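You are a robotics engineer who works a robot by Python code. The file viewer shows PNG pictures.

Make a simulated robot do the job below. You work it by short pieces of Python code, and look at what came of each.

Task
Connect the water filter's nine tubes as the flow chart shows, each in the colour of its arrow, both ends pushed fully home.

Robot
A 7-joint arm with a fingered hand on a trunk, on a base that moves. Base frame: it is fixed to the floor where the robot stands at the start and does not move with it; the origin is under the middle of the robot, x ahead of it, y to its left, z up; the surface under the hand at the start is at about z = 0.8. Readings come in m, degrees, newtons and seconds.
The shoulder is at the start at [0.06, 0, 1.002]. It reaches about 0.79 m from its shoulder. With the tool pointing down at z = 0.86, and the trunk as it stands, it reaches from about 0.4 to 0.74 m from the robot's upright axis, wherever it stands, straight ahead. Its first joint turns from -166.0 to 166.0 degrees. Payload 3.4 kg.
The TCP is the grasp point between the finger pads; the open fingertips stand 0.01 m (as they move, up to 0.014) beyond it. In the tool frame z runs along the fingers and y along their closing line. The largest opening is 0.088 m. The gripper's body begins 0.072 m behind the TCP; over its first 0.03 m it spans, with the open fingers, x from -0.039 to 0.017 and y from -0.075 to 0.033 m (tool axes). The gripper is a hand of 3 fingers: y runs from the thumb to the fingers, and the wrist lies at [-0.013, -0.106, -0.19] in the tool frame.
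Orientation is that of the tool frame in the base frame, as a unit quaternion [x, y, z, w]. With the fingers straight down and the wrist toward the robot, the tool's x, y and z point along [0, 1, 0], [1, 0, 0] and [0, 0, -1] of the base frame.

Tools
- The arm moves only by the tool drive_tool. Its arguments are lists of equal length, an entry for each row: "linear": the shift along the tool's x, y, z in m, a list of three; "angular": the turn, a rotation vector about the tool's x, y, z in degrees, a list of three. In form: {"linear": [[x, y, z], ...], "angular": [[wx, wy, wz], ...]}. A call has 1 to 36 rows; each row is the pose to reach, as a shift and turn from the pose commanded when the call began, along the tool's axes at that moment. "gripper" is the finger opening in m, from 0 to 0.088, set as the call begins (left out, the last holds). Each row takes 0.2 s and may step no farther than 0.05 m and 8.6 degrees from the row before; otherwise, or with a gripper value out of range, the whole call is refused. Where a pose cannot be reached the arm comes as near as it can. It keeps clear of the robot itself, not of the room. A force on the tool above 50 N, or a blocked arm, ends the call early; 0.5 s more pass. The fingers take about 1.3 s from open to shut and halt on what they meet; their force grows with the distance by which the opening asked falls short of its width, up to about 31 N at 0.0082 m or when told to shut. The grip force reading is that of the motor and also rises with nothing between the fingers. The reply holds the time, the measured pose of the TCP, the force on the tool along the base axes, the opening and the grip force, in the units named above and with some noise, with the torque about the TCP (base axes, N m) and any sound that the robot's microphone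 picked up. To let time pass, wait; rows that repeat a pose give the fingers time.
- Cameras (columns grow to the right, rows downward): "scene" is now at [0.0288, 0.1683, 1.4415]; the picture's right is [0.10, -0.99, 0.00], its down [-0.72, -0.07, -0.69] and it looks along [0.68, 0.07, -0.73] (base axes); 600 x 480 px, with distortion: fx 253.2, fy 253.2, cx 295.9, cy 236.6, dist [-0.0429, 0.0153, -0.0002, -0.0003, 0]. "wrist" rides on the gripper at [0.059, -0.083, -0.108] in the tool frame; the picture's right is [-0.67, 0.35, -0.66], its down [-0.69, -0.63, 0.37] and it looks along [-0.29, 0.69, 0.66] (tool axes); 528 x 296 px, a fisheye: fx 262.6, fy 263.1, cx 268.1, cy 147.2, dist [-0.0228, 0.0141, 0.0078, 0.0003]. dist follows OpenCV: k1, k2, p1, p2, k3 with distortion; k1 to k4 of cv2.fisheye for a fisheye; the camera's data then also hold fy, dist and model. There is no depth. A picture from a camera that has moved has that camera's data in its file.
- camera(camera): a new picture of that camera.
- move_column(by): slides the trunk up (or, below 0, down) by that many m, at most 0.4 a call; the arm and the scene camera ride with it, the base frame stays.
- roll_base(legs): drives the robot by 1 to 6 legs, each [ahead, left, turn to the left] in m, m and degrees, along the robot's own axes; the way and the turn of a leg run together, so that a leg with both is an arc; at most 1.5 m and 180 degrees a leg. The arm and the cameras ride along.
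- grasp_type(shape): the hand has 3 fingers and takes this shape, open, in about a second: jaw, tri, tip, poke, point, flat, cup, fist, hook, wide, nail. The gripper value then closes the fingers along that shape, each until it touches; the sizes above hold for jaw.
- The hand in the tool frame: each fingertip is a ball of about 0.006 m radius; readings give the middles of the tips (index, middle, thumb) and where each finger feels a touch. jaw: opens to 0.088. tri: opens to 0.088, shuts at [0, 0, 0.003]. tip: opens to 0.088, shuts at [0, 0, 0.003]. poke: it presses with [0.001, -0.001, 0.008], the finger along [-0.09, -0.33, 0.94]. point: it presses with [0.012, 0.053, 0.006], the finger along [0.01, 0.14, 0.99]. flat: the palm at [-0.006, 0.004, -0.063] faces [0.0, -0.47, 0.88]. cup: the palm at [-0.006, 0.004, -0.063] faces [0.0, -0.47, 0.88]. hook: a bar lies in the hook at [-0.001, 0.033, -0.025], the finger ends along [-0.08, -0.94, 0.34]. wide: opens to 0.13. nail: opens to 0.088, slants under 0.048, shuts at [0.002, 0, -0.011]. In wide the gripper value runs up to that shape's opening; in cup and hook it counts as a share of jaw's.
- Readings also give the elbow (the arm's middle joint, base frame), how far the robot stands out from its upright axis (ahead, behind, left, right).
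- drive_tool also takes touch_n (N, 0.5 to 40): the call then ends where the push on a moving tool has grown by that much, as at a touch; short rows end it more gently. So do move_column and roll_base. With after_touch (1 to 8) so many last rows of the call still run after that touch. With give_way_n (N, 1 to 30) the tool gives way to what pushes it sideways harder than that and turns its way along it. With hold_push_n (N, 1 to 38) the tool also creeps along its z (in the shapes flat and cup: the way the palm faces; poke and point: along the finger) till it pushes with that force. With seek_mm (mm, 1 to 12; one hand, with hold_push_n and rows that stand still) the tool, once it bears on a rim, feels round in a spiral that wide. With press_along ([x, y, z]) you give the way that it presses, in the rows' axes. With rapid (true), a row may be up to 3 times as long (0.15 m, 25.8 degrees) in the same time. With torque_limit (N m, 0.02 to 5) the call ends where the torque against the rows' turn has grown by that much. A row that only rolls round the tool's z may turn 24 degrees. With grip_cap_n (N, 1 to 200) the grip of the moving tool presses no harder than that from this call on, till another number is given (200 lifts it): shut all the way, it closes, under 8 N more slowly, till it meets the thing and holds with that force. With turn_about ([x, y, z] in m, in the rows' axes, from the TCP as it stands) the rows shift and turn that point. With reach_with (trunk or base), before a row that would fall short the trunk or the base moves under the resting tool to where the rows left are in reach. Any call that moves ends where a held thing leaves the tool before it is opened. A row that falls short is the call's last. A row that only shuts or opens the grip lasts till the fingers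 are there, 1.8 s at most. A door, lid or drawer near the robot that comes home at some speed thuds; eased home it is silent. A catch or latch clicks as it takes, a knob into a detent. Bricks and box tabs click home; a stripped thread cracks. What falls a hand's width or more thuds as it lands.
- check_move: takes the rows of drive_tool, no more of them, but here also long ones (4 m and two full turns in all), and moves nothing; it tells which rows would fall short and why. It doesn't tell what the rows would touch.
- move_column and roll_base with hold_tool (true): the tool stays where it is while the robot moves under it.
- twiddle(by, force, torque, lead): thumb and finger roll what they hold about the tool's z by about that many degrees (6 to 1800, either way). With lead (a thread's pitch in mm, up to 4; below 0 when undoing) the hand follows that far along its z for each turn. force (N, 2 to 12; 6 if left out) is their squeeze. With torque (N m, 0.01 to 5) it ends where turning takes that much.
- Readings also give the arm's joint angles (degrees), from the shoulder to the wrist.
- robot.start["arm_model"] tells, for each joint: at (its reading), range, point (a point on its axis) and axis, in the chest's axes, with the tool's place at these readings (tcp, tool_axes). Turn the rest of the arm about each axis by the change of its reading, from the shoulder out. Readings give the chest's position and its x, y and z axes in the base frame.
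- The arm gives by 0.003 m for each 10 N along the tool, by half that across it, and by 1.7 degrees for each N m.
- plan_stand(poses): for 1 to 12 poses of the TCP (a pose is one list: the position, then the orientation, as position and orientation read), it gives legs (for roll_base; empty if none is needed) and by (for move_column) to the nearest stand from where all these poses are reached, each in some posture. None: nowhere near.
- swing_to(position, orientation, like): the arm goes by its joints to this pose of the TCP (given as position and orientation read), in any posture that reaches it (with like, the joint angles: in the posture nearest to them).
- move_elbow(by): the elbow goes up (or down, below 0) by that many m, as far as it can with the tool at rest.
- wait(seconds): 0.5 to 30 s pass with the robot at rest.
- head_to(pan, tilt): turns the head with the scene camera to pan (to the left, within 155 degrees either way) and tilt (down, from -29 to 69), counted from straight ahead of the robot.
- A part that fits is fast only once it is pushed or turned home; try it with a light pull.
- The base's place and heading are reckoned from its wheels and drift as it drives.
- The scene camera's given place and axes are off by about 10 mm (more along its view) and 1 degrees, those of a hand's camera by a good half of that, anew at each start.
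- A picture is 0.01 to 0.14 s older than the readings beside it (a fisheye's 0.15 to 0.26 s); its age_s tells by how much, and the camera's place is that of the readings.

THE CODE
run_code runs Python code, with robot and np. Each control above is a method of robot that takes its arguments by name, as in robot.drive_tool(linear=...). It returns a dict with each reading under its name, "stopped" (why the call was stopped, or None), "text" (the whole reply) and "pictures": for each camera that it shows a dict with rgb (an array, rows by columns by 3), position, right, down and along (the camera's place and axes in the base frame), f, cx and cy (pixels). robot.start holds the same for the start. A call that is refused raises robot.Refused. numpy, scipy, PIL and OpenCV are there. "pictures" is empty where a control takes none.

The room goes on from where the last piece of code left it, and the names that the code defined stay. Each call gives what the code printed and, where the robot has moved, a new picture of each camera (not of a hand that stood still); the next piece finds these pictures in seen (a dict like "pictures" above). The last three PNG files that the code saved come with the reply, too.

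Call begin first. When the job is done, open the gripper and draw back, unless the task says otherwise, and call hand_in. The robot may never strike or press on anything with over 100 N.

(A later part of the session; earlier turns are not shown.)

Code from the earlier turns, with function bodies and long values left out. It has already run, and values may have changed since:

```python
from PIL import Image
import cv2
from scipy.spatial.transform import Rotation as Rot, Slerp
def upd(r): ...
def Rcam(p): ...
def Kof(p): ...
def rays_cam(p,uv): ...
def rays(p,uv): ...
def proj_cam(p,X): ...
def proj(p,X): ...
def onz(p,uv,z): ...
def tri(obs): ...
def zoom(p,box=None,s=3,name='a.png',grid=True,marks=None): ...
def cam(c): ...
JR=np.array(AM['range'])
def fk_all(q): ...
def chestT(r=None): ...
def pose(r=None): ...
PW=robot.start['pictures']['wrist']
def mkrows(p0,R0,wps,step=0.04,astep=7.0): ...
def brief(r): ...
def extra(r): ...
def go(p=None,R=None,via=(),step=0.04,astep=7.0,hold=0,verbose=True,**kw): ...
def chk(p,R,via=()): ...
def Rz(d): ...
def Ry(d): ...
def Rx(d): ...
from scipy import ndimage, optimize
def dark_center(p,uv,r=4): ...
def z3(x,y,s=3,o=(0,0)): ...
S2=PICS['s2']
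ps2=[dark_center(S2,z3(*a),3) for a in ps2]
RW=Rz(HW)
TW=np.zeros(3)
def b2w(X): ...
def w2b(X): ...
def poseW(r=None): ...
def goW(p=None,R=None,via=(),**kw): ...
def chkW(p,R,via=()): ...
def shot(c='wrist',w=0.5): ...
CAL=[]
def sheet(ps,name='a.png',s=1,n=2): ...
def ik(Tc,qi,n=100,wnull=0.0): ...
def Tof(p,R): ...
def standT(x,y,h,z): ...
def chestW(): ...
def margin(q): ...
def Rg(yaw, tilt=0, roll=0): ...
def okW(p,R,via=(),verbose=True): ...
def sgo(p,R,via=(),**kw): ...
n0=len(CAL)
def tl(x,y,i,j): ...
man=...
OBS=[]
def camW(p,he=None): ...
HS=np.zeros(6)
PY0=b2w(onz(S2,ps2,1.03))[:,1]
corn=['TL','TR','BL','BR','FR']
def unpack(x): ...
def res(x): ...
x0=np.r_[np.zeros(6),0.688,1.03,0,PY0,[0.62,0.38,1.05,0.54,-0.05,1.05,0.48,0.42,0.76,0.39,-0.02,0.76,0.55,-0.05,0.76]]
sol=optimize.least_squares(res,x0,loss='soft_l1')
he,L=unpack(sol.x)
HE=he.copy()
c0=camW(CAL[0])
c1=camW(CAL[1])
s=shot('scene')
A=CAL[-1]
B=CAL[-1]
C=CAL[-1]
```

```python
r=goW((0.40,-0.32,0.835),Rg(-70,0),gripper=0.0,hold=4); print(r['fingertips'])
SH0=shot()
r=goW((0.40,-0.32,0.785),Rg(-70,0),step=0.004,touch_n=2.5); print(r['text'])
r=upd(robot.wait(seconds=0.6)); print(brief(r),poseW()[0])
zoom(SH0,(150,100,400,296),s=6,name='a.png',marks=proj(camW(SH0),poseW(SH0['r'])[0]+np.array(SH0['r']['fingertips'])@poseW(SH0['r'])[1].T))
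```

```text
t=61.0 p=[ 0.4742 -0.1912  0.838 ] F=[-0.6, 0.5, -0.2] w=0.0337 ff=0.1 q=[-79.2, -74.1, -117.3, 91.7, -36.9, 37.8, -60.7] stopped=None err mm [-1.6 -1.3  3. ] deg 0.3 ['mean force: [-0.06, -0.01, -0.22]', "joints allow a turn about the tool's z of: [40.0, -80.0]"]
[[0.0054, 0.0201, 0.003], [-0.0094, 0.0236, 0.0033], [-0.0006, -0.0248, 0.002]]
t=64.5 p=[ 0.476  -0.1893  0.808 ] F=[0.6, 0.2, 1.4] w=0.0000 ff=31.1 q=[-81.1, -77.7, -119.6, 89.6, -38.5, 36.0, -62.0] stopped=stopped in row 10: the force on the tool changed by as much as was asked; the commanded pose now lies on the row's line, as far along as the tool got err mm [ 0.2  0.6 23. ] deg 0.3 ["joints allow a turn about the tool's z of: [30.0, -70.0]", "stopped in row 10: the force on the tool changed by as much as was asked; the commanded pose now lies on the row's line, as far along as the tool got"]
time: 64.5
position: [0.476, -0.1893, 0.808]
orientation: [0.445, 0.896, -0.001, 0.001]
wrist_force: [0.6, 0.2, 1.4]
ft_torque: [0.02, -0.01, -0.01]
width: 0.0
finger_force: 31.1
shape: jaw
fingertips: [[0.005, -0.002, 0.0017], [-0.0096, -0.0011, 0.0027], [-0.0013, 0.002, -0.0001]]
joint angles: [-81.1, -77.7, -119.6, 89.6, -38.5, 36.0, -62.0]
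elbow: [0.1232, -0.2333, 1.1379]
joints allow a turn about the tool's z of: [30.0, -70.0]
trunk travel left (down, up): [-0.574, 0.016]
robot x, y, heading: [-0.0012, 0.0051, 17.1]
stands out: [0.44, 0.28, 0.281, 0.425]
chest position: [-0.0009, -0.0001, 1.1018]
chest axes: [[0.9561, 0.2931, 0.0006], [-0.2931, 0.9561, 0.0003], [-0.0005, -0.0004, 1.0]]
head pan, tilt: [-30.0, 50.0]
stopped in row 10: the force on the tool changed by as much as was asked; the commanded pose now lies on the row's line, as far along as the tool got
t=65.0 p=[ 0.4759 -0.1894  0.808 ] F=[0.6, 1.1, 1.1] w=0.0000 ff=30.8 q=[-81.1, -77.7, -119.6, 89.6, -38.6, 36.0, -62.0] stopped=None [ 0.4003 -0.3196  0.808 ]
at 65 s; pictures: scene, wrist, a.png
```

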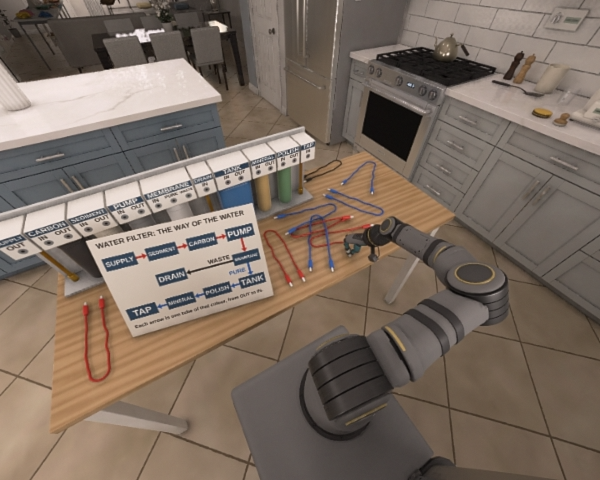

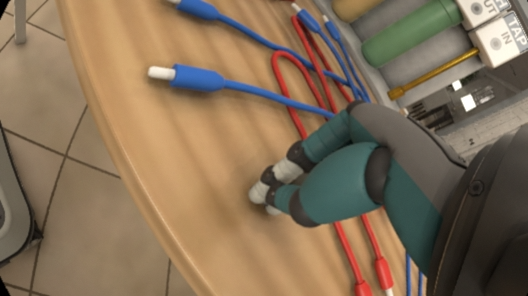

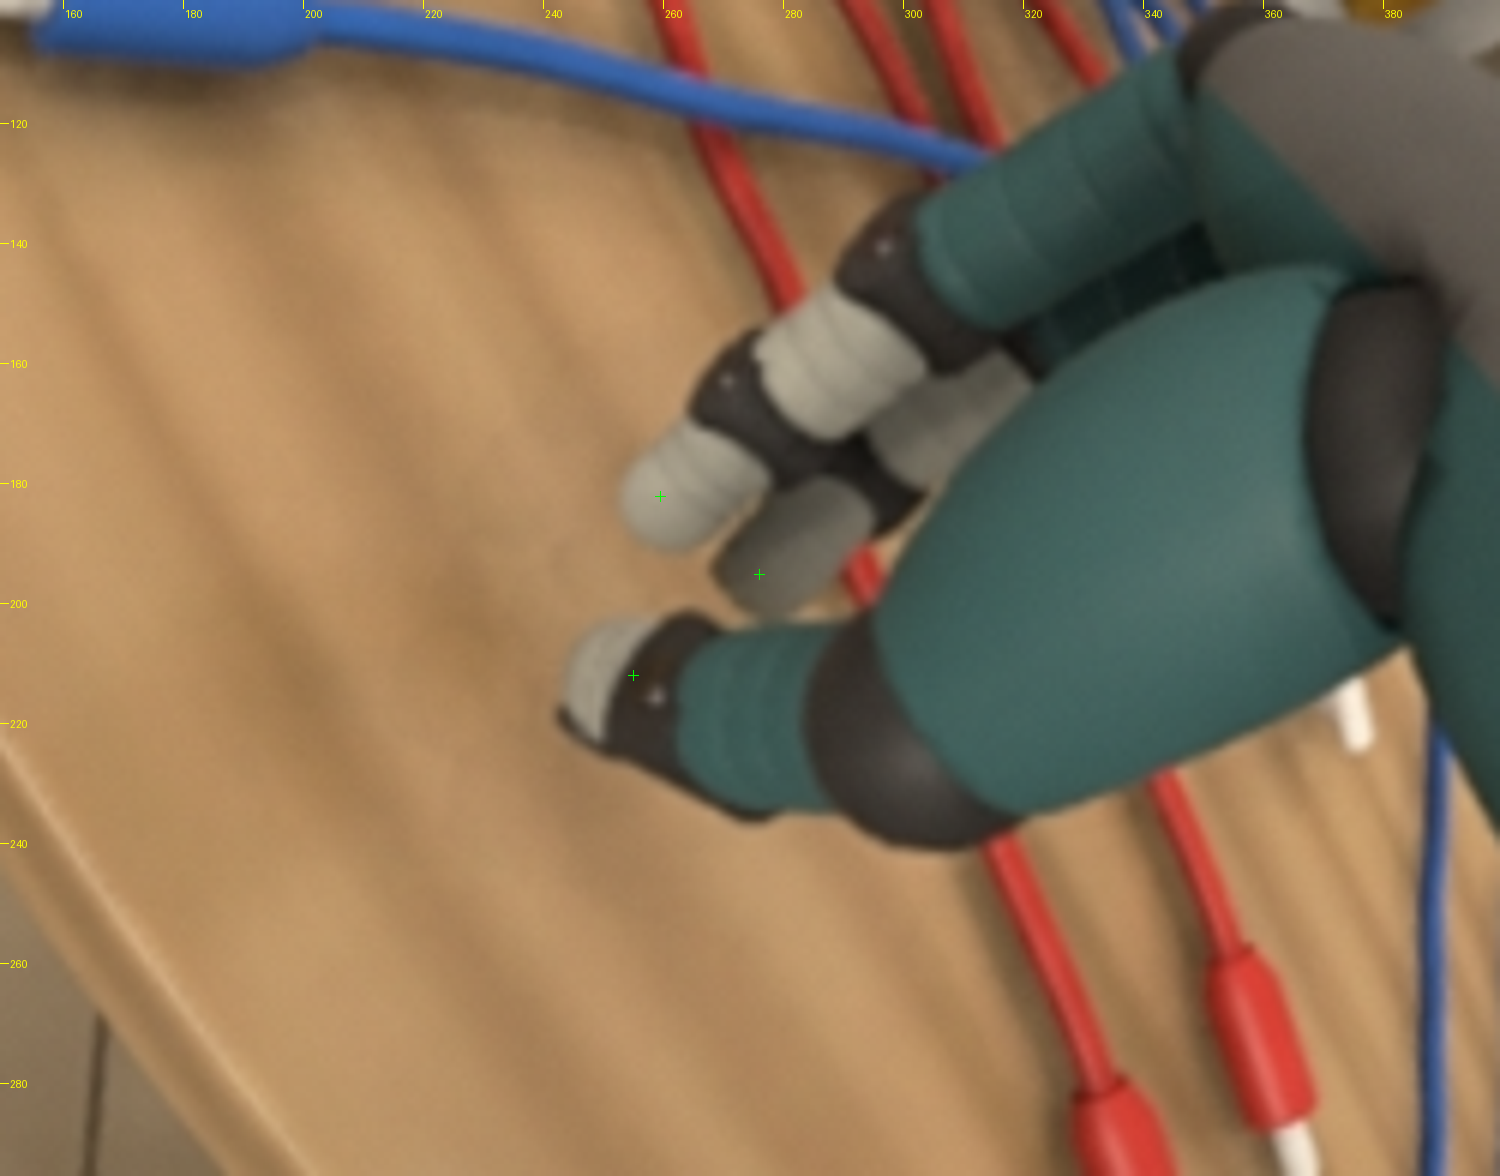

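```python
ZT=0.7995
r=goW((0.40,-0.32,0.85),Rg(-70,0),gripper=0.04,hold=4)
SH1=shot(w=1.0); 
def tipsW(r): 
    p,R=poseW(r); return p+np.array(r['fingertips'])@R.T
def white_c(p,uv,r=14):
    a=p['rgb'].astype(float); u,v=int(uv[0]),int(uv[1])
    x0,y0=max(u-r,0),max(v-r,0)
    w=a[y0:v+r+1,x0:u+r+1]
    sat=(w.max(2)-w.min(2))/np.maximum(w.max(2),1)
    m=(sat<0.25)&(w.mean(2)>110)
    lab,n=ndimage.label(m); 
    if n==0: return None
    best=min(range(1,n+1),key=lambda k: np.hypot(*(np.array(ndimage.center_of_mass(lab==k))[::-1]+[x0,y0]-uv)) + (100 if (lab==k).sum()<4 else 0))
    return np.array(ndimage.center_of_mass(lab==best))[::-1]+[x0,y0]
print(len(CAL))
def t18(x,y,i,j): return ((x+.5)/1.8-.5-528*i,(y+.5)/1.8-.5-296*j)
add={11:{'r1':z3(270,309),'r2':z3(289,441),'b1':z3(391,546),'b2':z3(363,790),12:z3(1170,32),13:z3(1240,144),14:z3(1289,232),15:z3(1337,332),16:z3(1375,425)},
12:{'r1':t18(279,124,0,0),'r2':t18(298,205,0,0),'b1':t18(366,276,0,0),'b2':t18(356,437,0,0),13:t18(807,73,0,0),14:t18(833,121,0,0),15:t18(860,176,0,0),16:t18(879,227,0,0)},
13:{'r1':t18(1072,208,1,0),'r2':t18(1156,285,1,0),'b1':t18(1262,298,1,0),17:t18(1741,35,1,0)},
14:{'r2':t18(115,560,0,1),'b1':t18(204,598,0,1),'b2':t18(239,748,0,1)},
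0:{'r1':tl(80,256,0,0),'r2':tl(98,291,0,0),'b1':tl(133,306,0,0),'b2':tl(145,376,0,0)},
1:{'r1':tl(1026,293,1,0),'r2':tl(1032,335,1,0),'b1':tl(1061,366,1,0),'b2':tl(1050,433,1,0)}}
OBS2=list(OBS)
for k,d in add.items():
    for nm,uv in d.items():
        uv2=dark_center(CAL[k],uv,5) if isinstance(nm,int) else white_c(CAL[k],uv)
        if uv2 is not None: OBS2.append((k,nm,uv2)); print(k,nm,np.round(uv2-uv,1),end='; ')
zoom(SH1,(180,100,400,296),s=6,name='a.png',marks=proj(camW(SH1),tipsW(SH1['r'])))
zoom(PW,(180,100,400,296),s=6,name='b.png',marks=proj(camW(PW),tipsW(robot.start)))
print(SH1['r']['fingertips'],SH1['r']['width'])
```

```text
t=66.3 p=[ 0.4783 -0.1914  0.8495] F=[0.4, 0.9, 0.9] w=0.0390 ff=0.0 q=[-79.2, -72.6, -116.2, 92.0, -36.8, 38.7, -59.4] stopped=None err mm [ 2.5 -1.5 -0.5] deg 0.4 ['mean force: [-0.15, 0.06, 0.14]', "joints allow a turn about the tool's z of: [40.0, -80.0]"]
15
11 r1 [-0.4 -0.2]; 11 r2 [-0.5 -0.3]; 11 b1 [0.6 0.1]; 11 b2 [0.6 0.3]; 11 12 [-0.1  0.1]; 11 13 [ 0.2 -0. ]; 11 14 [-0.2  0.1]; 11 15 [0. 0.]; 11 16 [-0.1  0.1]; 12 r1 [-0.3 -0.5]; 12 r2 [-0.5 -0.2]; 12 b1 [0.7 0.1]; 12 b2 [0.2 0.3]; 12 13 [ 0.2 -0. ]; 12 14 [-0.3 -0. ]; 12 15 [-0.3  0.5]; 12 16 [-0.2  0.2]; 13 r1 [-0.2  1.3]; 13 r2 [-0.3  0.6]; 13 b1 [1.1 0.4]; 13 17 [0.2 0.6]; 14 r2 [-0.2  0.2]; 14 b1 [ 0.3 -0.3]; 14 b2 [0.4 0.6]; 0 r1 [-0.4 -1. ]; 0 r2 [ 0.1 -1. ]; 0 b1 [ 4.3 -1.7]; 0 b2 [ 2.1 -2.6]; 1 r1 [ 0.4 -0.6]; 1 r2 [ 0.7 -0.6]; 1 b1 [ 3.3 -0.7]; 1 b2 [ 2.9 -0.3]; [[0.0046, 0.0263, 0.003], [-0.0101, 0.026, 0.0038], [-0.0009, -0.0273, 0.0024]] 0.039
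at 67 s; pictures: scene, wrist, a.png, b.png
```

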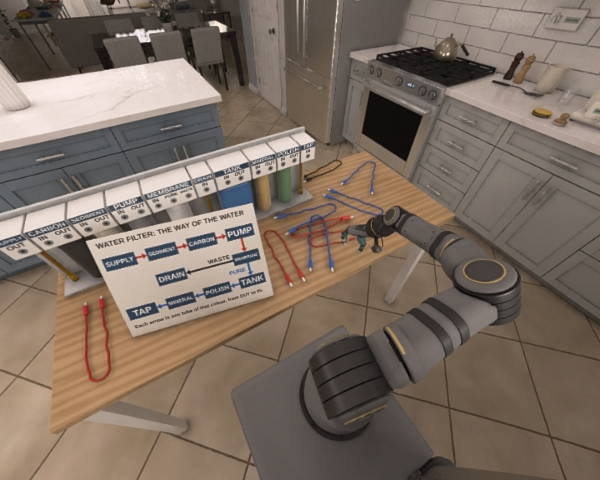

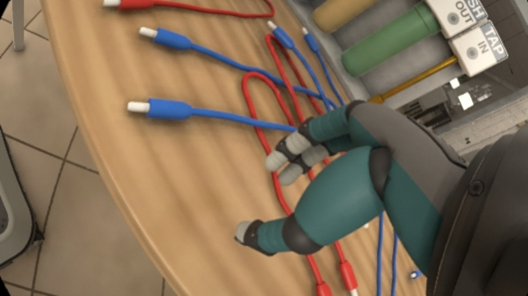

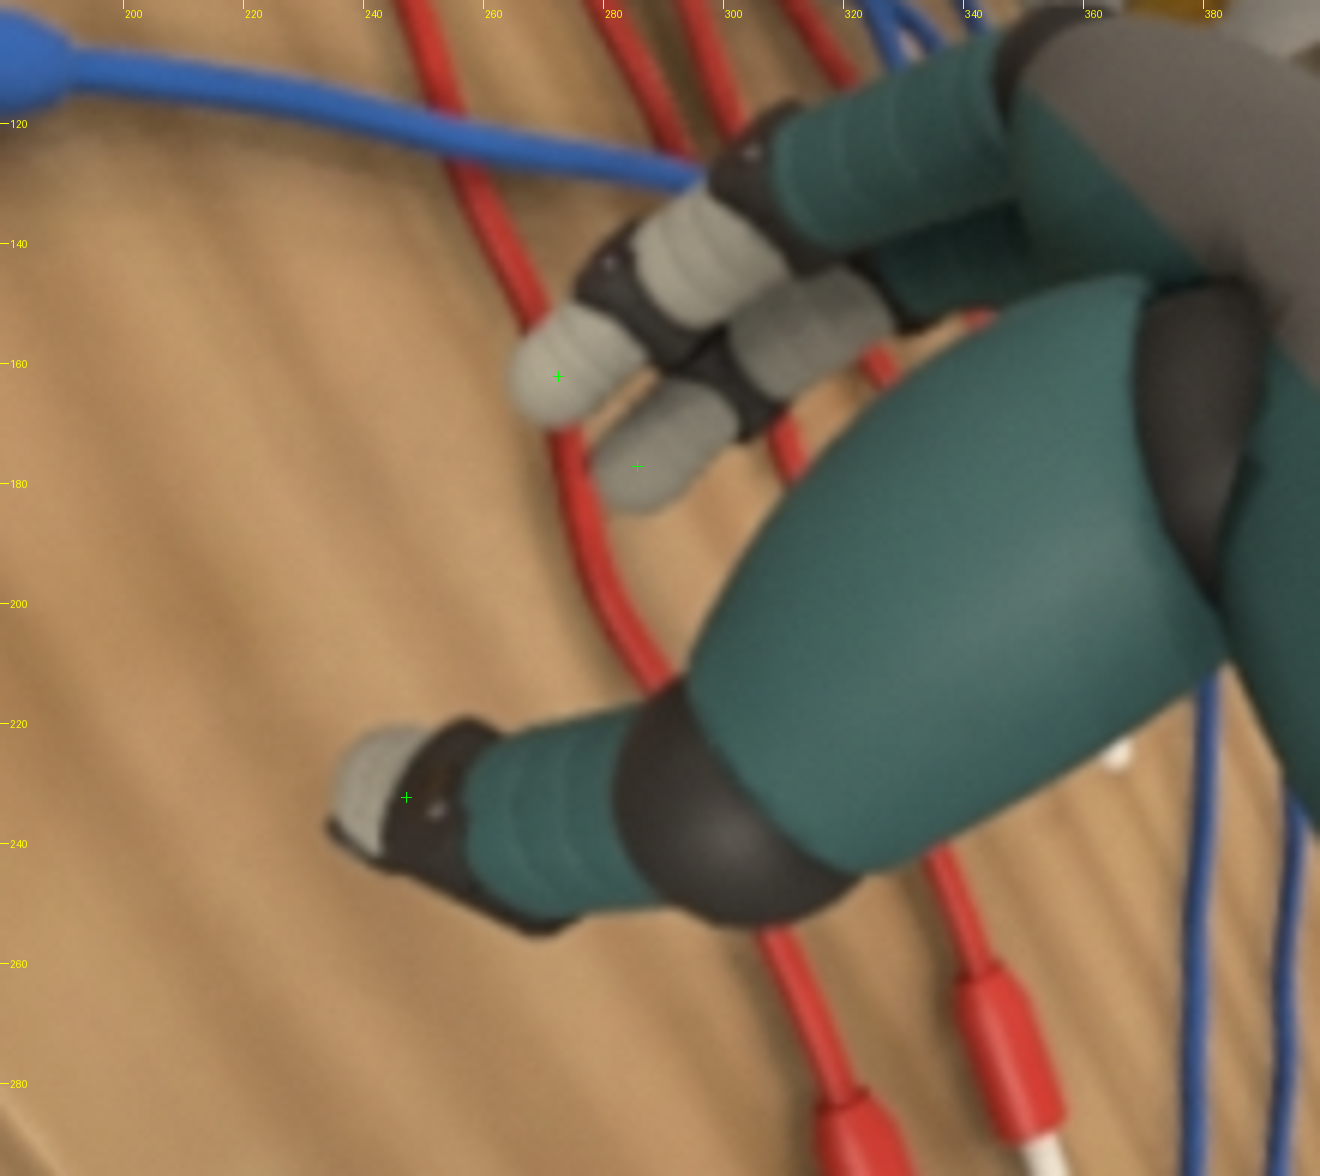

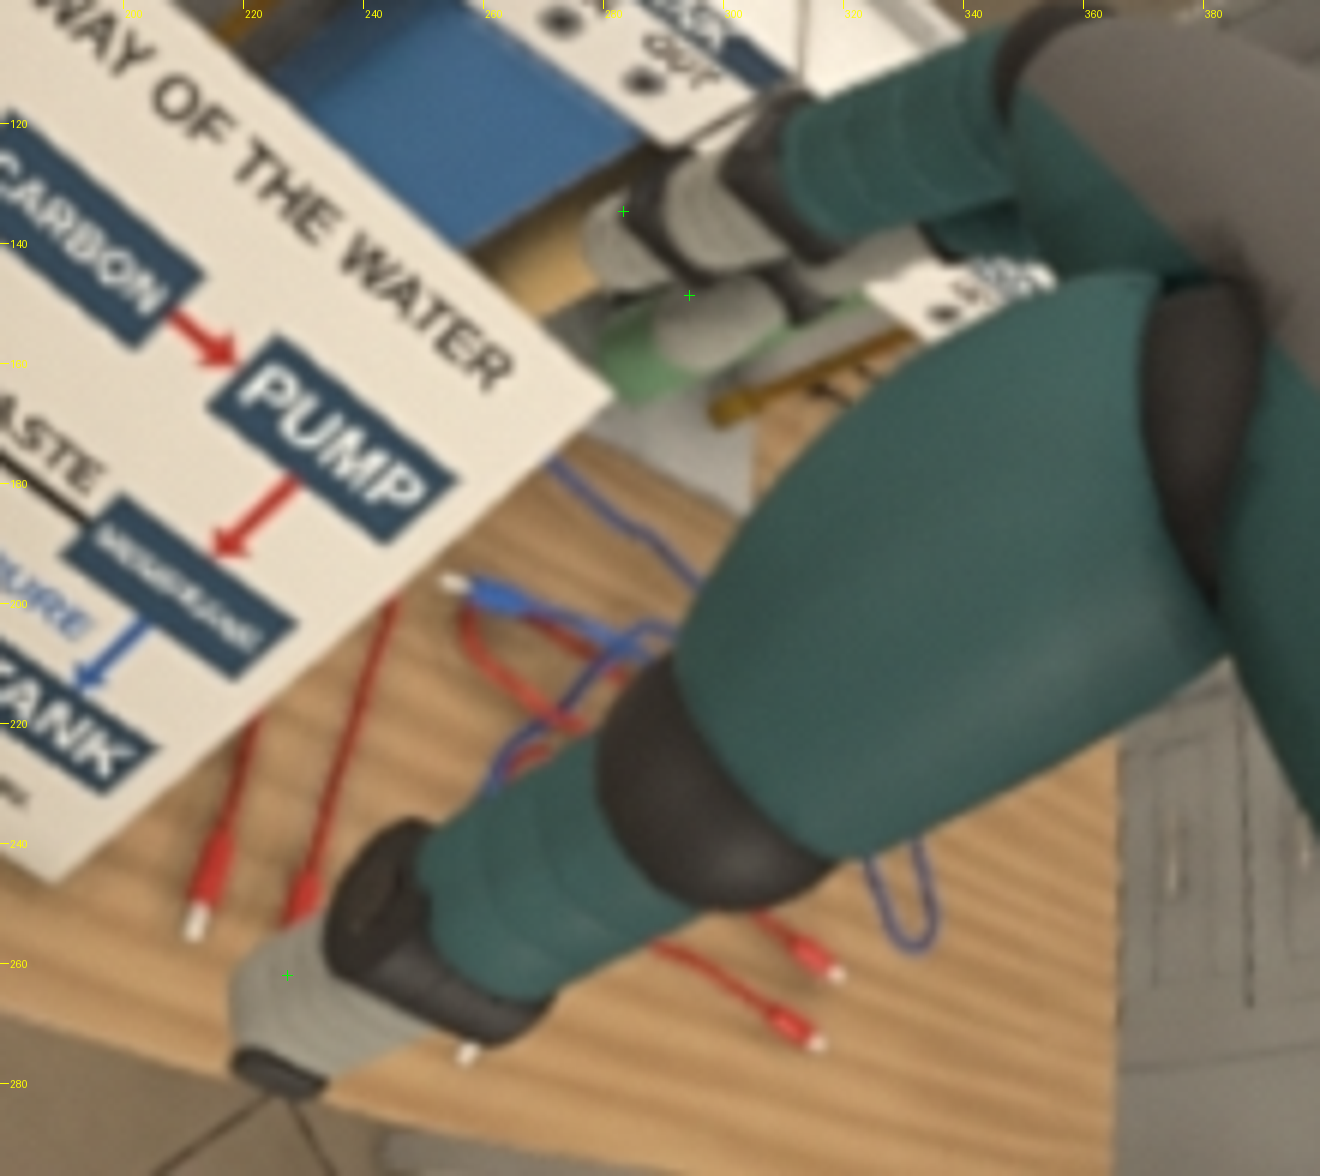

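```python
PW['r']=robot.start
for p in [PW]+CAL+[SH0,SH1]:
    t,R=pose(p['r']); print(np.round((p['position']-t)@R*1000,1),np.round(np.degrees(Rot.from_matrix(R.T@Rcam(p)).as_rotvec()),2))
corn=['TL','TR','BL','BR','FR','r1','r2','b1','b2']
OBS2=[o for o in OBS2 if not(o[0] in(0,1) and o[1] in('b1','b2'))]
def res(x):
    he,L=unpack(x); cs={k:camW(CAL[k],he) for k in set(o[0] for o in OBS2)}
    r=[(proj(cs[k],L[nm])[0]-uv)*(1 if isinstance(nm,int) else .4) for k,nm,uv in OBS2]
    ft=proj(camW(SH1,he),tipsW(SH1['r']))-np.array([z3(555,378,6,(180,100)),z3(640,468,6,(180,100)),z3(403,795,6,(180,100))])
    return np.r_[np.concatenate(r),he[:3]/0.02,ft.ravel()*0.5]
x0=np.r_[sol.x,[0.4,-0.076,0.807,0.39,-0.125,0.807,0.41,-0.17,0.807,0.38,-0.23,0.807]]
sol2=optimize.least_squares(res,x0,loss='soft_l1'); he,L=unpack(sol2.x)
print(he[:3],np.degrees(he[3:]),np.std(sol2.fun),sol2.fun[-6:]*2)
for k in L: print(k,L[k])
for k in sorted(set(o[0] for o in OBS2)): print(k,[(o[1],np.round(sol2.fun[2*i:2*i+2],1).tolist()) for i,o in enumerate(OBS2) if o[0]==k][::2])
```

```text
[  57.   -83.  -107.5] [-41.69  46.87 130.78]
[  58.9  -83.9 -106.8] [-41.66  46.86 130.75]
[  59.   -82.9 -108.1] [-41.44  46.83 130.9 ]
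[  57.6  -82.5 -107.7] [-41.62  46.91 130.85]
[  57.6  -81.8 -108.7] [-41.72  46.83 130.89]
[  58.7  -84.1 -108.7] [-41.49  46.84 130.86]
[  59.2  -83.9 -108.9] [-41.66  46.95 130.85]
[  58.2  -83.4 -107.7] [-41.7   47.01 130.9 ]
[  58.3  -82.5 -108.4] [-41.57  46.71 130.78]
[  57.4  -81.6 -106.7] [-41.48  46.93 130.82]
[  57.2  -82.8 -107.3] [-41.56  46.88 130.75]
[  56.8  -81.5 -108.2] [-41.49  46.89 130.89]
[  57.8  -82.6 -109.5] [-41.66  46.89 130.84]
[  58.1  -82.3 -108. ] [-41.47  46.8  130.81]
[  60.3  -82.7 -107. ] [-41.85  46.85 130.65]
[  57.6  -82.5 -109.1] [-41.54  46.93 130.86]
[  58.6  -81.4 -108.1] [-41.49  46.76 130.86]
[  60.2  -82.7 -109.5] [-41.62  46.95 130.69]
[-0.0018  0.0017 -0.0099] [ 0.2724  0.0765 -0.1425] 0.23740110968822817 [ 0.3411 -0.2369 -0.6679 -0.2774  0.1079  0.5425]
0 [0.7155 0.5424 1.0228]
1 [0.7162 0.4844 1.0228]
2 [0.7167 0.4383 1.0228]
3 [0.7173 0.3884 1.0228]
4 [0.7179 0.3424 1.0228]
5 [0.7184 0.2925 1.0228]
6 [0.719  0.2463 1.0228]
7 [0.7196 0.1962 1.0228]
8 [0.7201 0.1501 1.0228]
9 [0.7207 0.1038 1.0228]
10 [0.7213 0.0458 1.0228]
11 [ 0.7222 -0.0264  1.0228]
12 [ 0.7227 -0.0722  1.0228]
13 [ 0.7235 -0.1361  1.0228]
14 [ 0.724  -0.182   1.0228]
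15 [ 0.7246 -0.2324  1.0228]
16 [ 0.7251 -0.2783  1.0228]
17 [ 0.7258 -0.3356  1.0228]
TL [0.6153 0.3674 1.0671]
TR [ 0.5411 -0.0422  1.0638]
BL [0.4722 0.4006 0.8056]
BR [ 0.3954 -0.0135  0.8072]
FR [ 0.5881 -0.043   0.7863]
r1 [ 0.3965 -0.0787  0.8066]
r2 [ 0.3928 -0.1246  0.8072]
b1 [ 0.416  -0.1651  0.8067]
b2 [ 0.3784 -0.2297  0.8069]
0 [(12, [0.3, 0.1]), (14, [0.1, 0.0]), (16, [0.1, 0.1]), ('BR', [-0.1, 0.3]), ('r1', [0.0, -0.0])]
1 [(10, [0.1, -0.0]), (12, [0.2, -0.1]), (15, [0.3, -0.2]), ('BR', [0.2, -0.0]), ('r1', [-0.1, 0.1])]
3 [('TL', [-0.3, -0.2]), (10, [-1.0, -0.2])]
5 [(10, [0.1, 0.3]), (8, [0.1, 0.3]), (6, [0.2, 0.2]), (4, [0.1, 0.2]), ('TL', [0.2, 0.7]), ('BL', [0.1, -0.0])]
6 [(7, [0.1, 0.2]), (5, [0.3, 0.1]), (3, [0.3, -0.0]), (1, [0.1, 0.0]), ('TL', [0.3, -0.2])]
7 [(1, [-0.3, 0.1]), (3, [-0.3, 0.1]), (5, [-0.5, 0.1]), (7, [-0.3, 0.4]), ('TL', [-0.2, 0.2])]
8 [(6, [0.2, -0.4]), (8, [0.2, -0.3]), (10, [0.3, -0.1]), (12, [0.3, -0.1]), ('TR', [0.3, -0.1])]
9 [(7, [-0.1, -0.4]), (9, [-0.2, -0.2]), (11, [-0.3, -0.2]), (13, [-0.4, -0.3]), (15, [-0.5, -0.0]), ('BR', [-0.1, -0.4])]
11 [('r1', [-0.1, 0.0]), ('b1', [-0.1, -0.1]), (12, [-0.1, 0.2]), (14, [-0.1, -0.1]), (16, [-0.0, -0.1])]
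12 [('r1', [-0.1, 0.0]), ('b1', [-0.1, -0.2]), (13, [-0.3, 0.3]), (15, [-0.2, -0.3])]
13 [('r1', [0.1, -0.2]), ('b1', [0.2, -0.1])]
14 [('r2', [-0.2, 0.1]), ('b2', [0.0, 0.0])]
at 67 s; pictures: none, as the robot has not moved
```

```python
HE=he.copy()
Lb={k:w2b(v) for k,v in L.items()}
HW=16.9+np.degrees(np.arctan(-sol2.x[8])); RW=Rz(HW); print(HW)
LM={k:b2w(v) for k,v in Lb.items()}
for p in CAL+[SH0,SH1,s]: p['RW']=RW.copy()
PORT=np.array([LM[i] for i in range(18)]); print(PORT.T)
print({k:LM[k] for k in corn})
sgo((0.38,-0.45,1.1),Rg(-90,0),gripper=0.04)
SC=[]
for pan,tilt in [(0,45),(-35,50),(25,55),(-15,65),(0,25)]:
    upd(robot.head_to(pan=pan,tilt=tilt)); SC.append(shot('scene'))
zoom(SC[0],(100,150,560,400),s=4,name='a.png',marks=proj(camW(SC[0]),np.array(list(LM.values()))))
```

```text
17.57118292850167
[[ 0.7218  0.7218  0.7218  0.7218  0.7218  0.7218  0.7218  0.7218  0.7218  0.7218  0.7218  0.7218  0.7218  0.7218  0.7218  0.7218  0.7218  0.7218]
 [ 0.534   0.476   0.4299  0.38    0.3339  0.2841  0.2379  0.1878  0.1417  0.0954  0.0373 -0.0348 -0.0806 -0.1446 -0.1904 -0.2409 -0.2868 -0.3441]
 [ 1.0228  1.0228  1.0228  1.0228  1.0228  1.0228  1.0228  1.0228  1.0228  1.0228  1.0228  1.0228  1.0228  1.0228  1.0228  1.0228  1.0228  1.0228]]
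{'TL': array([0.6195, 0.3602, 1.0671]), 'TR': array([ 0.5406, -0.0486,  1.0638]), 'BL': array([0.4769, 0.395 , 0.8056]), 'BR': array([ 0.3952, -0.0181,  0.8072]), 'FR': array([ 0.5875, -0.0499,  0.7863]), 'r1': array([ 0.3956, -0.0833,  0.8066]), 'r2': array([ 0.3913, -0.1292,  0.8072]), 'b1': array([ 0.4141, -0.17  ,  0.8067]), 'b2': array([ 0.3757, -0.2341,  0.8069])}
t=69.3 p=[ 0.4978 -0.3134  1.1008] F=[-0.1, -0.1, -0.6] w=0.0390 ff=0.0 q=[-86.2, -57.9, -106.7, 52.6, -28.2, 71.2, -47.5] stopped=None err mm [-0.3  0.9  0.8] deg 0.5 ["joints allow a turn about the tool's z of: [140.0, -10.0]"]
at 79 s; pictures: scene, wrist, a.png
```

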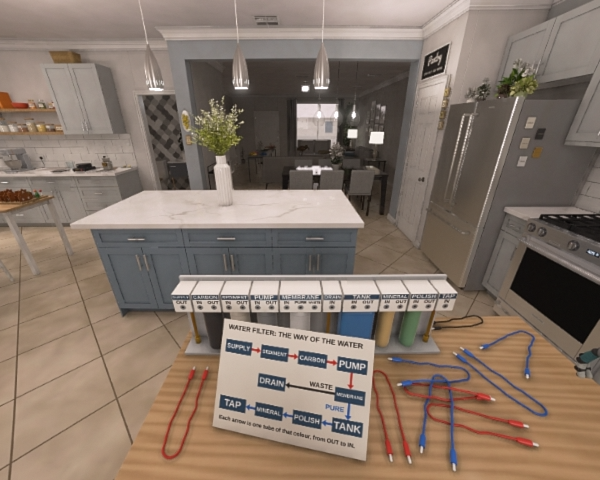

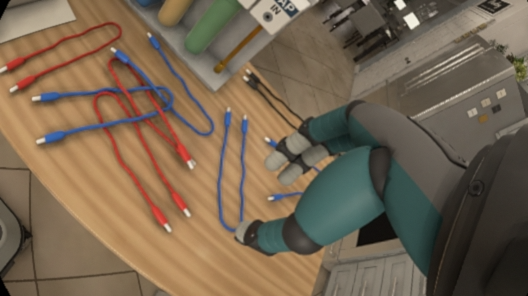

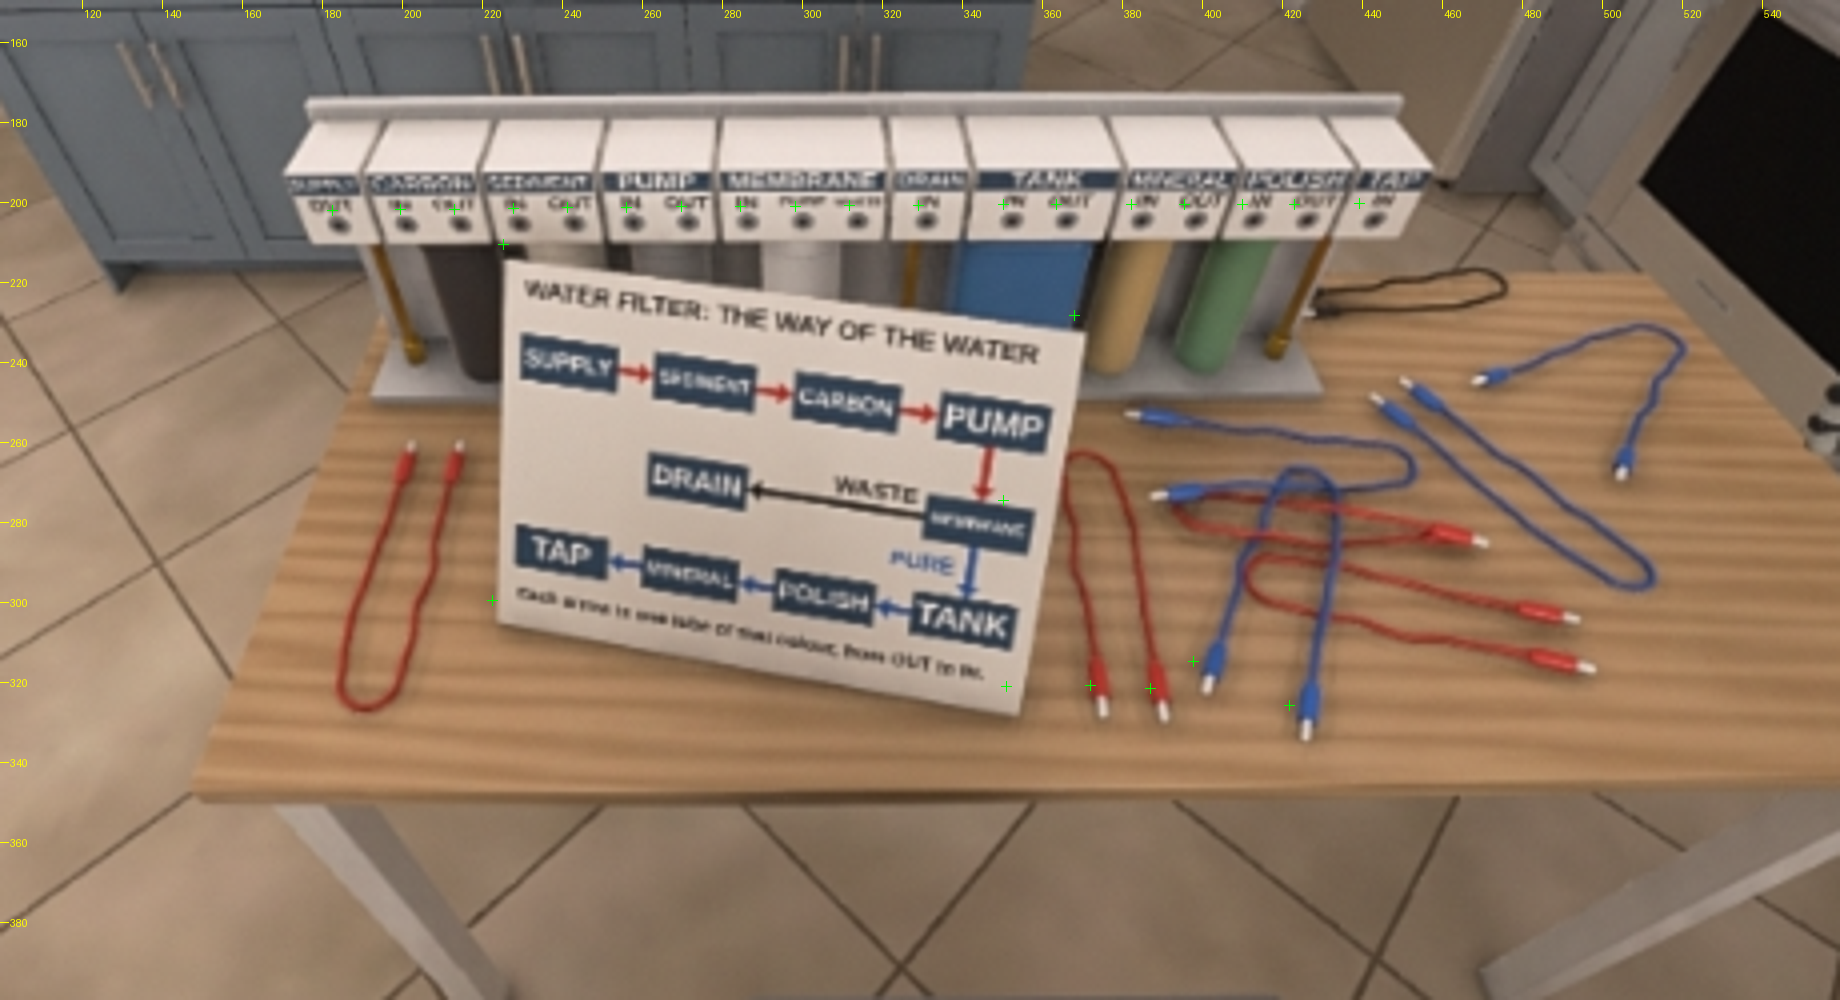

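```python
o=(100,150)
so=[(0,i,dark_center(SC[0],proj(camW(SC[0]),PORT[i])[0]+[1.5+2.3*i/17,4],3)) for i in range(18)]
so+=[(0,k,np.array(z3(*a,4,o))) for k,a in {'TL':(505,261),'TR':(1086,333),'BL':(498,623),'BR':(1019,714),'r1':(1103,706),'r2':(1163,712),'b1':(1208,684),'b2':(1306,729)}.items()]
def ress(h):
    cs=[camW(p,h) for p in SC]
    return np.r_[np.concatenate([proj(cs[k],LM[n])[0]-uv for k,n,uv in so]),h[:3]/0.03]
so_=optimize.least_squares(ress,np.zeros(6),loss='soft_l1'); HS=so_.x; print(HS,np.std(so_.fun))
for k in range(1,5):
    c=camW(SC[k])
    for i in range(18):
        u=proj(c,PORT[i])[0]; d=dark_center(SC[k],u,3)
        if d is not None and np.linalg.norm(d-u)<2.5: so.append((k,i,d))
    for n in('r1','r2','b1','b2'):
        u=proj(c,LM[n])[0]; d=white_c(SC[k],u,6)
        if d is not None and np.linalg.norm(d-u)<2.5: so.append((k,n,d))
so_=optimize.least_squares(ress,HS,loss='soft_l1'); HS=so_.x; print(HS,np.degrees(HS[3:]),np.std(so_.fun),len(so))
for k in range(5): print(k,np.mean([so_.fun[2*i:2*i+2] for i,o in enumerate(so) if o[0]==k],0))
def topmap(p,z=0.804,xr=(0.3,0.95),yr=(-0.85,0.65),res=0.001,name='a.png',marks=None,grid=0.05):
    from PIL import ImageDraw
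    c=camW(p)
    xs=np.arange(xr[1],xr[0],-res); ys=np.arange(yr[1],yr[0],-res)
    XX,YY=np.meshgrid(xs,ys,indexing='ij')
    P=np.c_[XX.ravel(),YY.ravel(),np.full(XX.size,z)]
    uv=proj(c,P).astype(np.float32); back=((P-c['position'])@c['along'])<0.01; uv[back]=-10
    uv=uv.reshape(XX.shape+(2,))
    im=cv2.remap(p['rgb'],uv[...,0],uv[...,1],cv2.INTER_CUBIC)
    raw=im.copy()
    I=Image.fromarray(im); d=ImageDraw.Draw(I)
    if grid:
        gx=np.arange(np.ceil(xr[0]/grid-1e-6),xr[1]/grid)*grid; gy=np.arange(np.ceil(yr[0]/grid-1e-6),yr[1]/grid)*grid
        for x in gx: d.text((2,(xr[1]-x)/res-5),'%.2f'%x,fill=(255,255,0))
        for y in gy: d.text(((yr[1]-y)/res-12,2),'%.2f'%y,fill=(255,255,0))
        for x in gx:
            for y in gy:
                a,b=(yr[1]-y)/res,(xr[1]-x)/res; d.ellipse([a-1,b-1,a+1,b+1],fill=(255,255,0))
    if marks is not None:
        for m in marks:
            a,b=(yr[1]-m[1])/res,(xr[1]-m[0])/res; d.line([(a-5,b),(a+5,b)],fill=(0,255,0)); d.line([(a,b-5),(a,b+5)],fill=(0,255,0))
    if name: I.save(name)
    return I,raw
topmap(SC[0],res=0.0008);
```

```text
[-0.0018 -0.0014  0.0084  0.0156 -0.0056 -0.0008] 0.2767028705253632
[-0.0004 -0.0016  0.0085  0.0151 -0.0071 -0.001 ] [ 0.8626 -0.408  -0.0594] 0.19519363882243995 112
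0 [ 0.0256 -0.0601]
1 [ 0.0978 -0.0478]
2 [-0.1453  0.0732]
3 [-0.0056  0.0624]
4 [ 0.0377 -0.0286]
at 79 s; pictures: a.png
```

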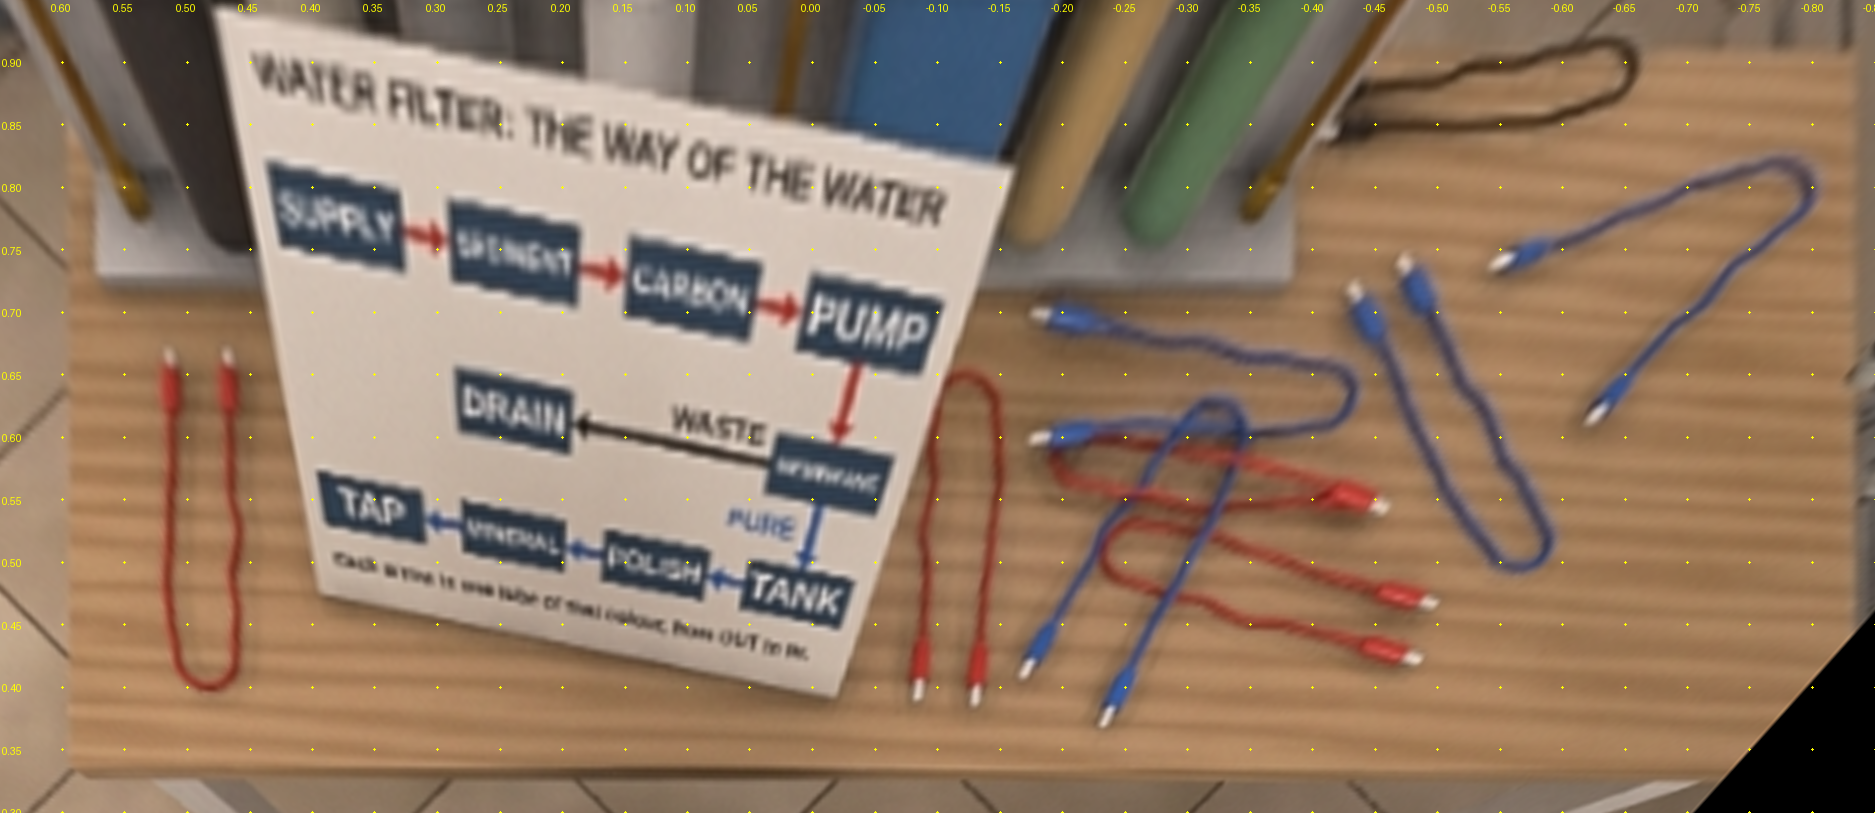

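```python
S2['RW']=np.eye(3);S2['TW']=np.zeros(3)
c=camW(S2)
for z in (0.66,0.68,0.70,0.72,0.74,0.76): print(z,onz(c,[z3(824,1273),z3(1245,1232)],z).round(3).tolist())
def onplane(c,uv,n,d):
    r=rays(c,uv); n=np.array(n,float); t=(d-c['position']@n)/(r@n); return c['position']+r*t[:,None]
def panelmap(p,X=0.7218,yr=(-0.42,0.6),zr=(0.97,1.10),res=0.0006):
    c=camW(p); zs=np.arange(zr[1],zr[0],-res); ys=np.arange(yr[1],yr[0],-res)
    ZZ,YY=np.meshgrid(zs,ys,indexing='ij'); P=np.c_[np.full(ZZ.size,X),YY.ravel(),ZZ.ravel()]
    uv=proj(c,P).astype(np.float32); uv[((P-c['position'])@c['along'])<0.01]=-10; uv=uv.reshape(ZZ.shape+(2,))
    return cv2.remap(p['rgb'],uv[...,0],uv[...,1],cv2.INTER_CUBIC)
Image.fromarray(np.vstack([panelmap(p) for p in [SC[0],CAL[6],CAL[7],CAL[8],CAL[9],CAL[11]]])).save('a.png')
rng=np.random.default_rng(0)
def bestik(pW,R,stand,n=12):
    Tc=np.linalg.inv(stand)@Tof(pW,R); out=[]
    for i in range(n):
        q,e=ik(Tc,rng.uniform(JR[:,0],JR[:,1])*0.7,n=60,wnull=0.1)
        if e<1e-3: out.append(q)
    return sorted(out,key=lambda q:-margin(q))
for xb in (0.08,0.11):
  for tilt in (0,10,20):
    o=bestik([0.705,0,1.023],Rg(0,tilt),standT(xb,-0.08,0,1.10)); print(xb,tilt,[q.round(0).tolist() for q in o[:2]])
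```

```text
0.66 [[0.211, 0.194, 0.66], [0.208, -0.18, 0.66]]
0.68 [[0.207, 0.193, 0.68], [0.204, -0.172, 0.68]]
0.7 [[0.203, 0.192, 0.7], [0.2, -0.163, 0.7]]
0.72 [[0.198, 0.191, 0.72], [0.195, -0.155, 0.72]]
0.74 [[0.194, 0.19, 0.74], [0.191, -0.146, 0.74]]
0.76 [[0.189, 0.188, 0.76], [0.187, -0.138, 0.76]]
0.08 0 []
0.08 10 [[22.0, 63.0, 52.0, 44.0, -9.0, 73.0, -88.0], [14.0, 57.0, 29.0, 44.0, 13.0, 73.0, -96.0]]
0.08 20 [[30.0, 54.0, 52.0, 63.0, -3.0, 56.0, -96.0], [8.0, 44.0, 9.0, 63.0, 37.0, 61.0, -114.0]]
0.11 0 [[25.0, 75.0, 84.0, 41.0, -41.0, 87.0, -73.0], [25.0, 78.0, 92.0, 41.0, 132.0, -88.0, 109.0]]
0.11 10 [[24.0, 50.0, 40.0, 61.0, 8.0, 66.0, -94.0], [-144.0, -68.0, -101.0, 61.0, -33.0, 70.0, -76.0]]
0.11 20 [[22.0, 39.0, 28.0, 76.0, 25.0, 54.0, -111.0], [44.0, 62.0, 76.0, 76.0, -29.0, 55.0, -81.0]]
at 79 s; pictures: a.png
```

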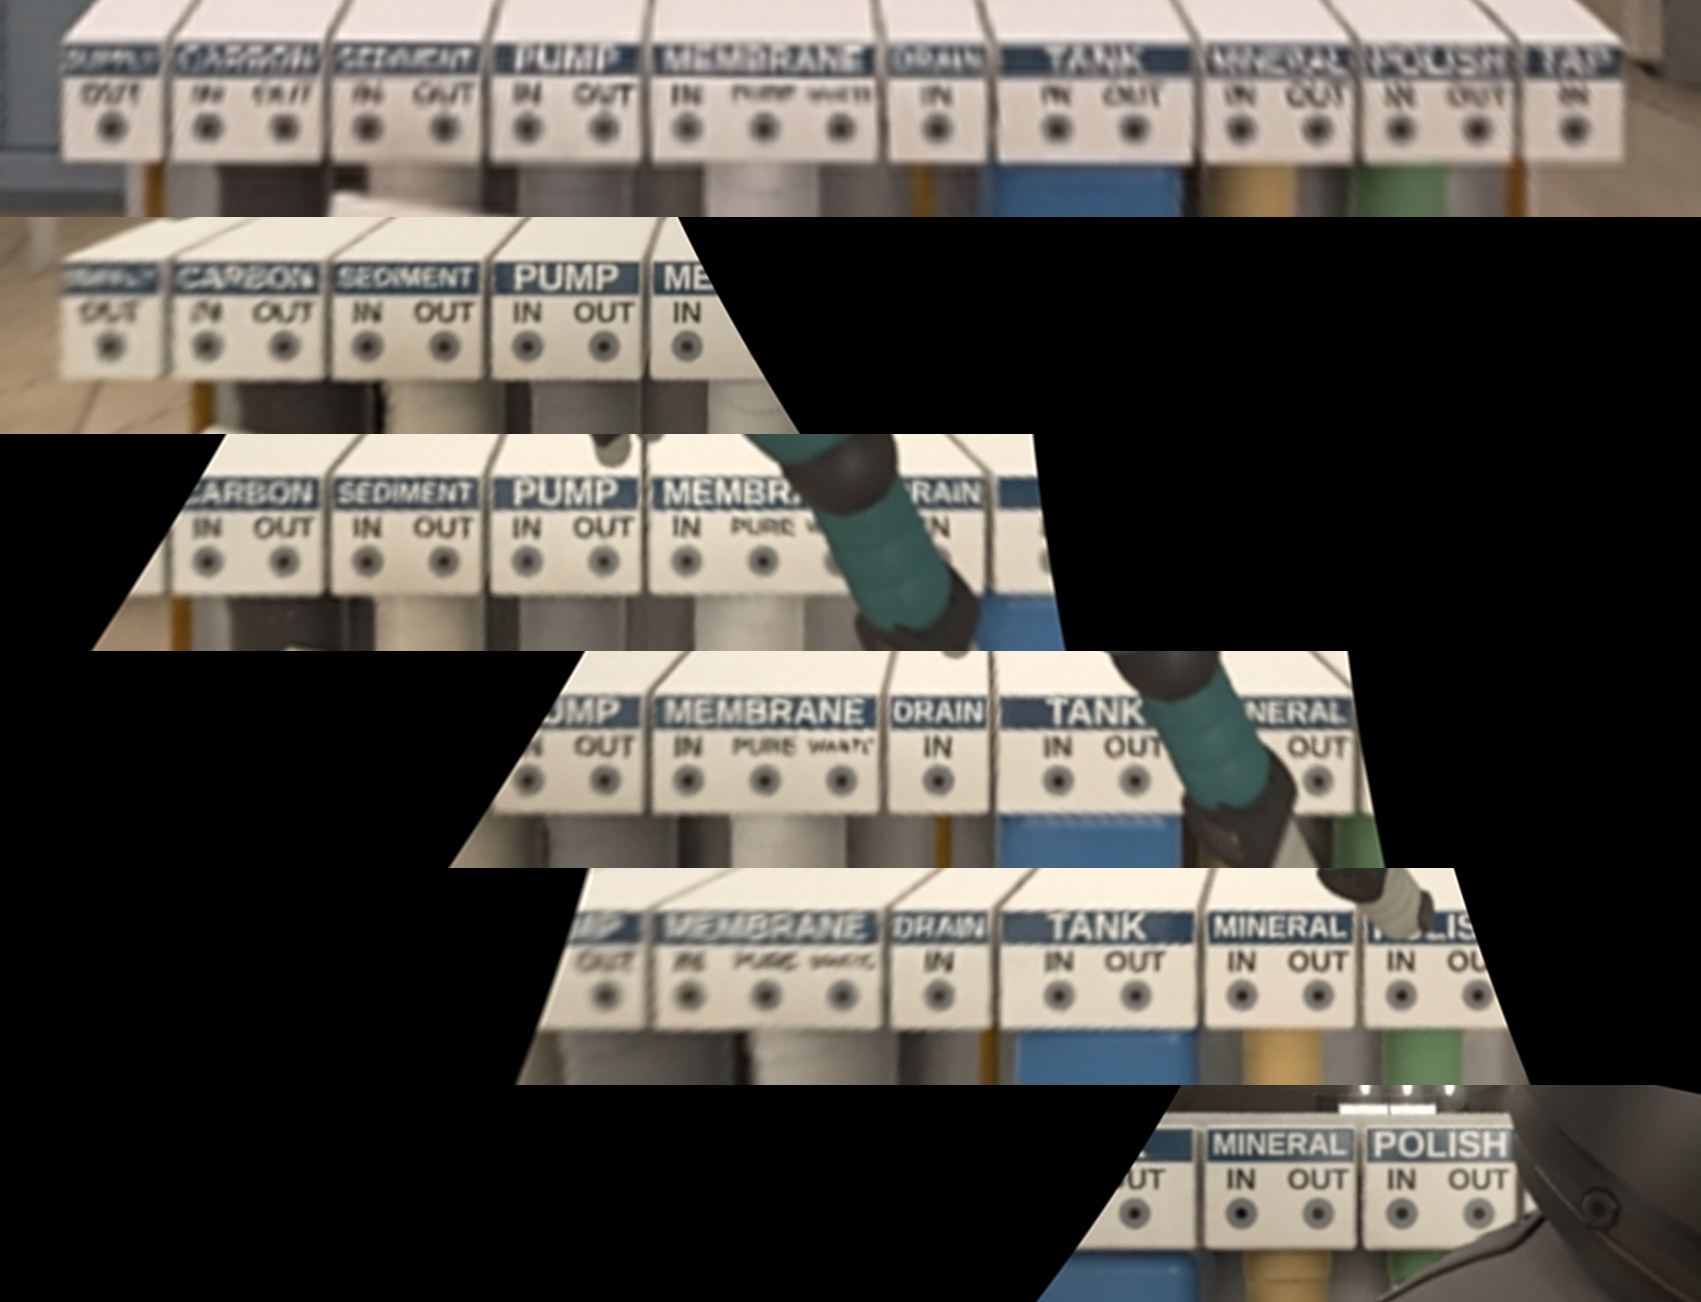

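```python
def quat(RWf): return Rot.from_matrix(RW@RWf).as_quat().tolist()
def swingW(p,R,like=None):
    kw={} if like is None else {'like':[float(x) for x in like]}
    r=upd(robot.swing_to(position=w2b(p).tolist(),orientation=quat(R),**kw)); print(brief(r),extra(r)); return r
sgo((0.36,-0.15,1.28),Rg(-90,0))
o=bestik([0.36,-0.15,1.28],Rg(-90,0),chestW(),20); print([q.round(0).tolist() for q in o])
q,e=ik(np.linalg.inv(chestW())@Tof([0.36,-0.15,1.28],Rg(-90,0)),[30,10,10,70,0,70,-20]); print(q,e)
```

```text
t=82.3 p=[ 0.3889 -0.0329  1.2808] F=[1.1, 0.3, 0.7] w=0.0390 ff=0.1 q=[-33.1, -28.8, -44.5, 91.4, -11.3, 73.1, -14.9] stopped=None err mm [0.4 1.4 0.8] deg 0.2 ["joints allow a turn about the tool's z of: [120.0, -80.0]"]
[[-6.0, -21.0, -31.0, 92.0, 6.0, 72.0, -27.0], [-2.0, -20.0, -29.0, 92.0, 8.0, 72.0, -29.0], [15.0, -17.0, -17.0, 92.0, 15.0, 73.0, -34.0], [-50.0, -39.0, -47.0, 92.0, -28.0, 77.0, -3.0], [58.0, -17.0, 13.0, 92.0, 30.0, 77.0, -44.0], [65.0, -18.0, 19.0, 92.0, 32.0, 78.0, -46.0], [-55.0, -43.0, -47.0, 92.0, -34.0, 79.0, 1.0], [88.0, -21.0, 33.0, 92.0, 41.0, 82.0, -52.0], [-67.0, -52.0, -45.0, 92.0, -47.0, 86.0, 9.0], [102.0, -26.0, 41.0, 92.0, -132.0, -87.0, 124.0], [-57.0, 36.0, -133.0, 92.0, -117.0, -97.0, 117.0], [56.0, -17.0, 12.0, 92.0, -151.0, -77.0, 136.0], [-69.0, 29.0, -136.0, 92.0, 54.0, 90.0, -59.0], [-71.0, 28.0, -137.0, 92.0, 53.0, 89.0, -58.0], [-71.0, 28.0, -137.0, 92.0, 53.0, 89.0, -58.0], [-43.0, -35.0, -46.0, 92.0, 159.0, -75.0, 172.0]]
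[ 41.0837 -16.3046   1.3612  92.3616  24.0585  75.2872 -40.3962] 7.274600980955558e-07
at 82 s; pictures: scene, wrist
```

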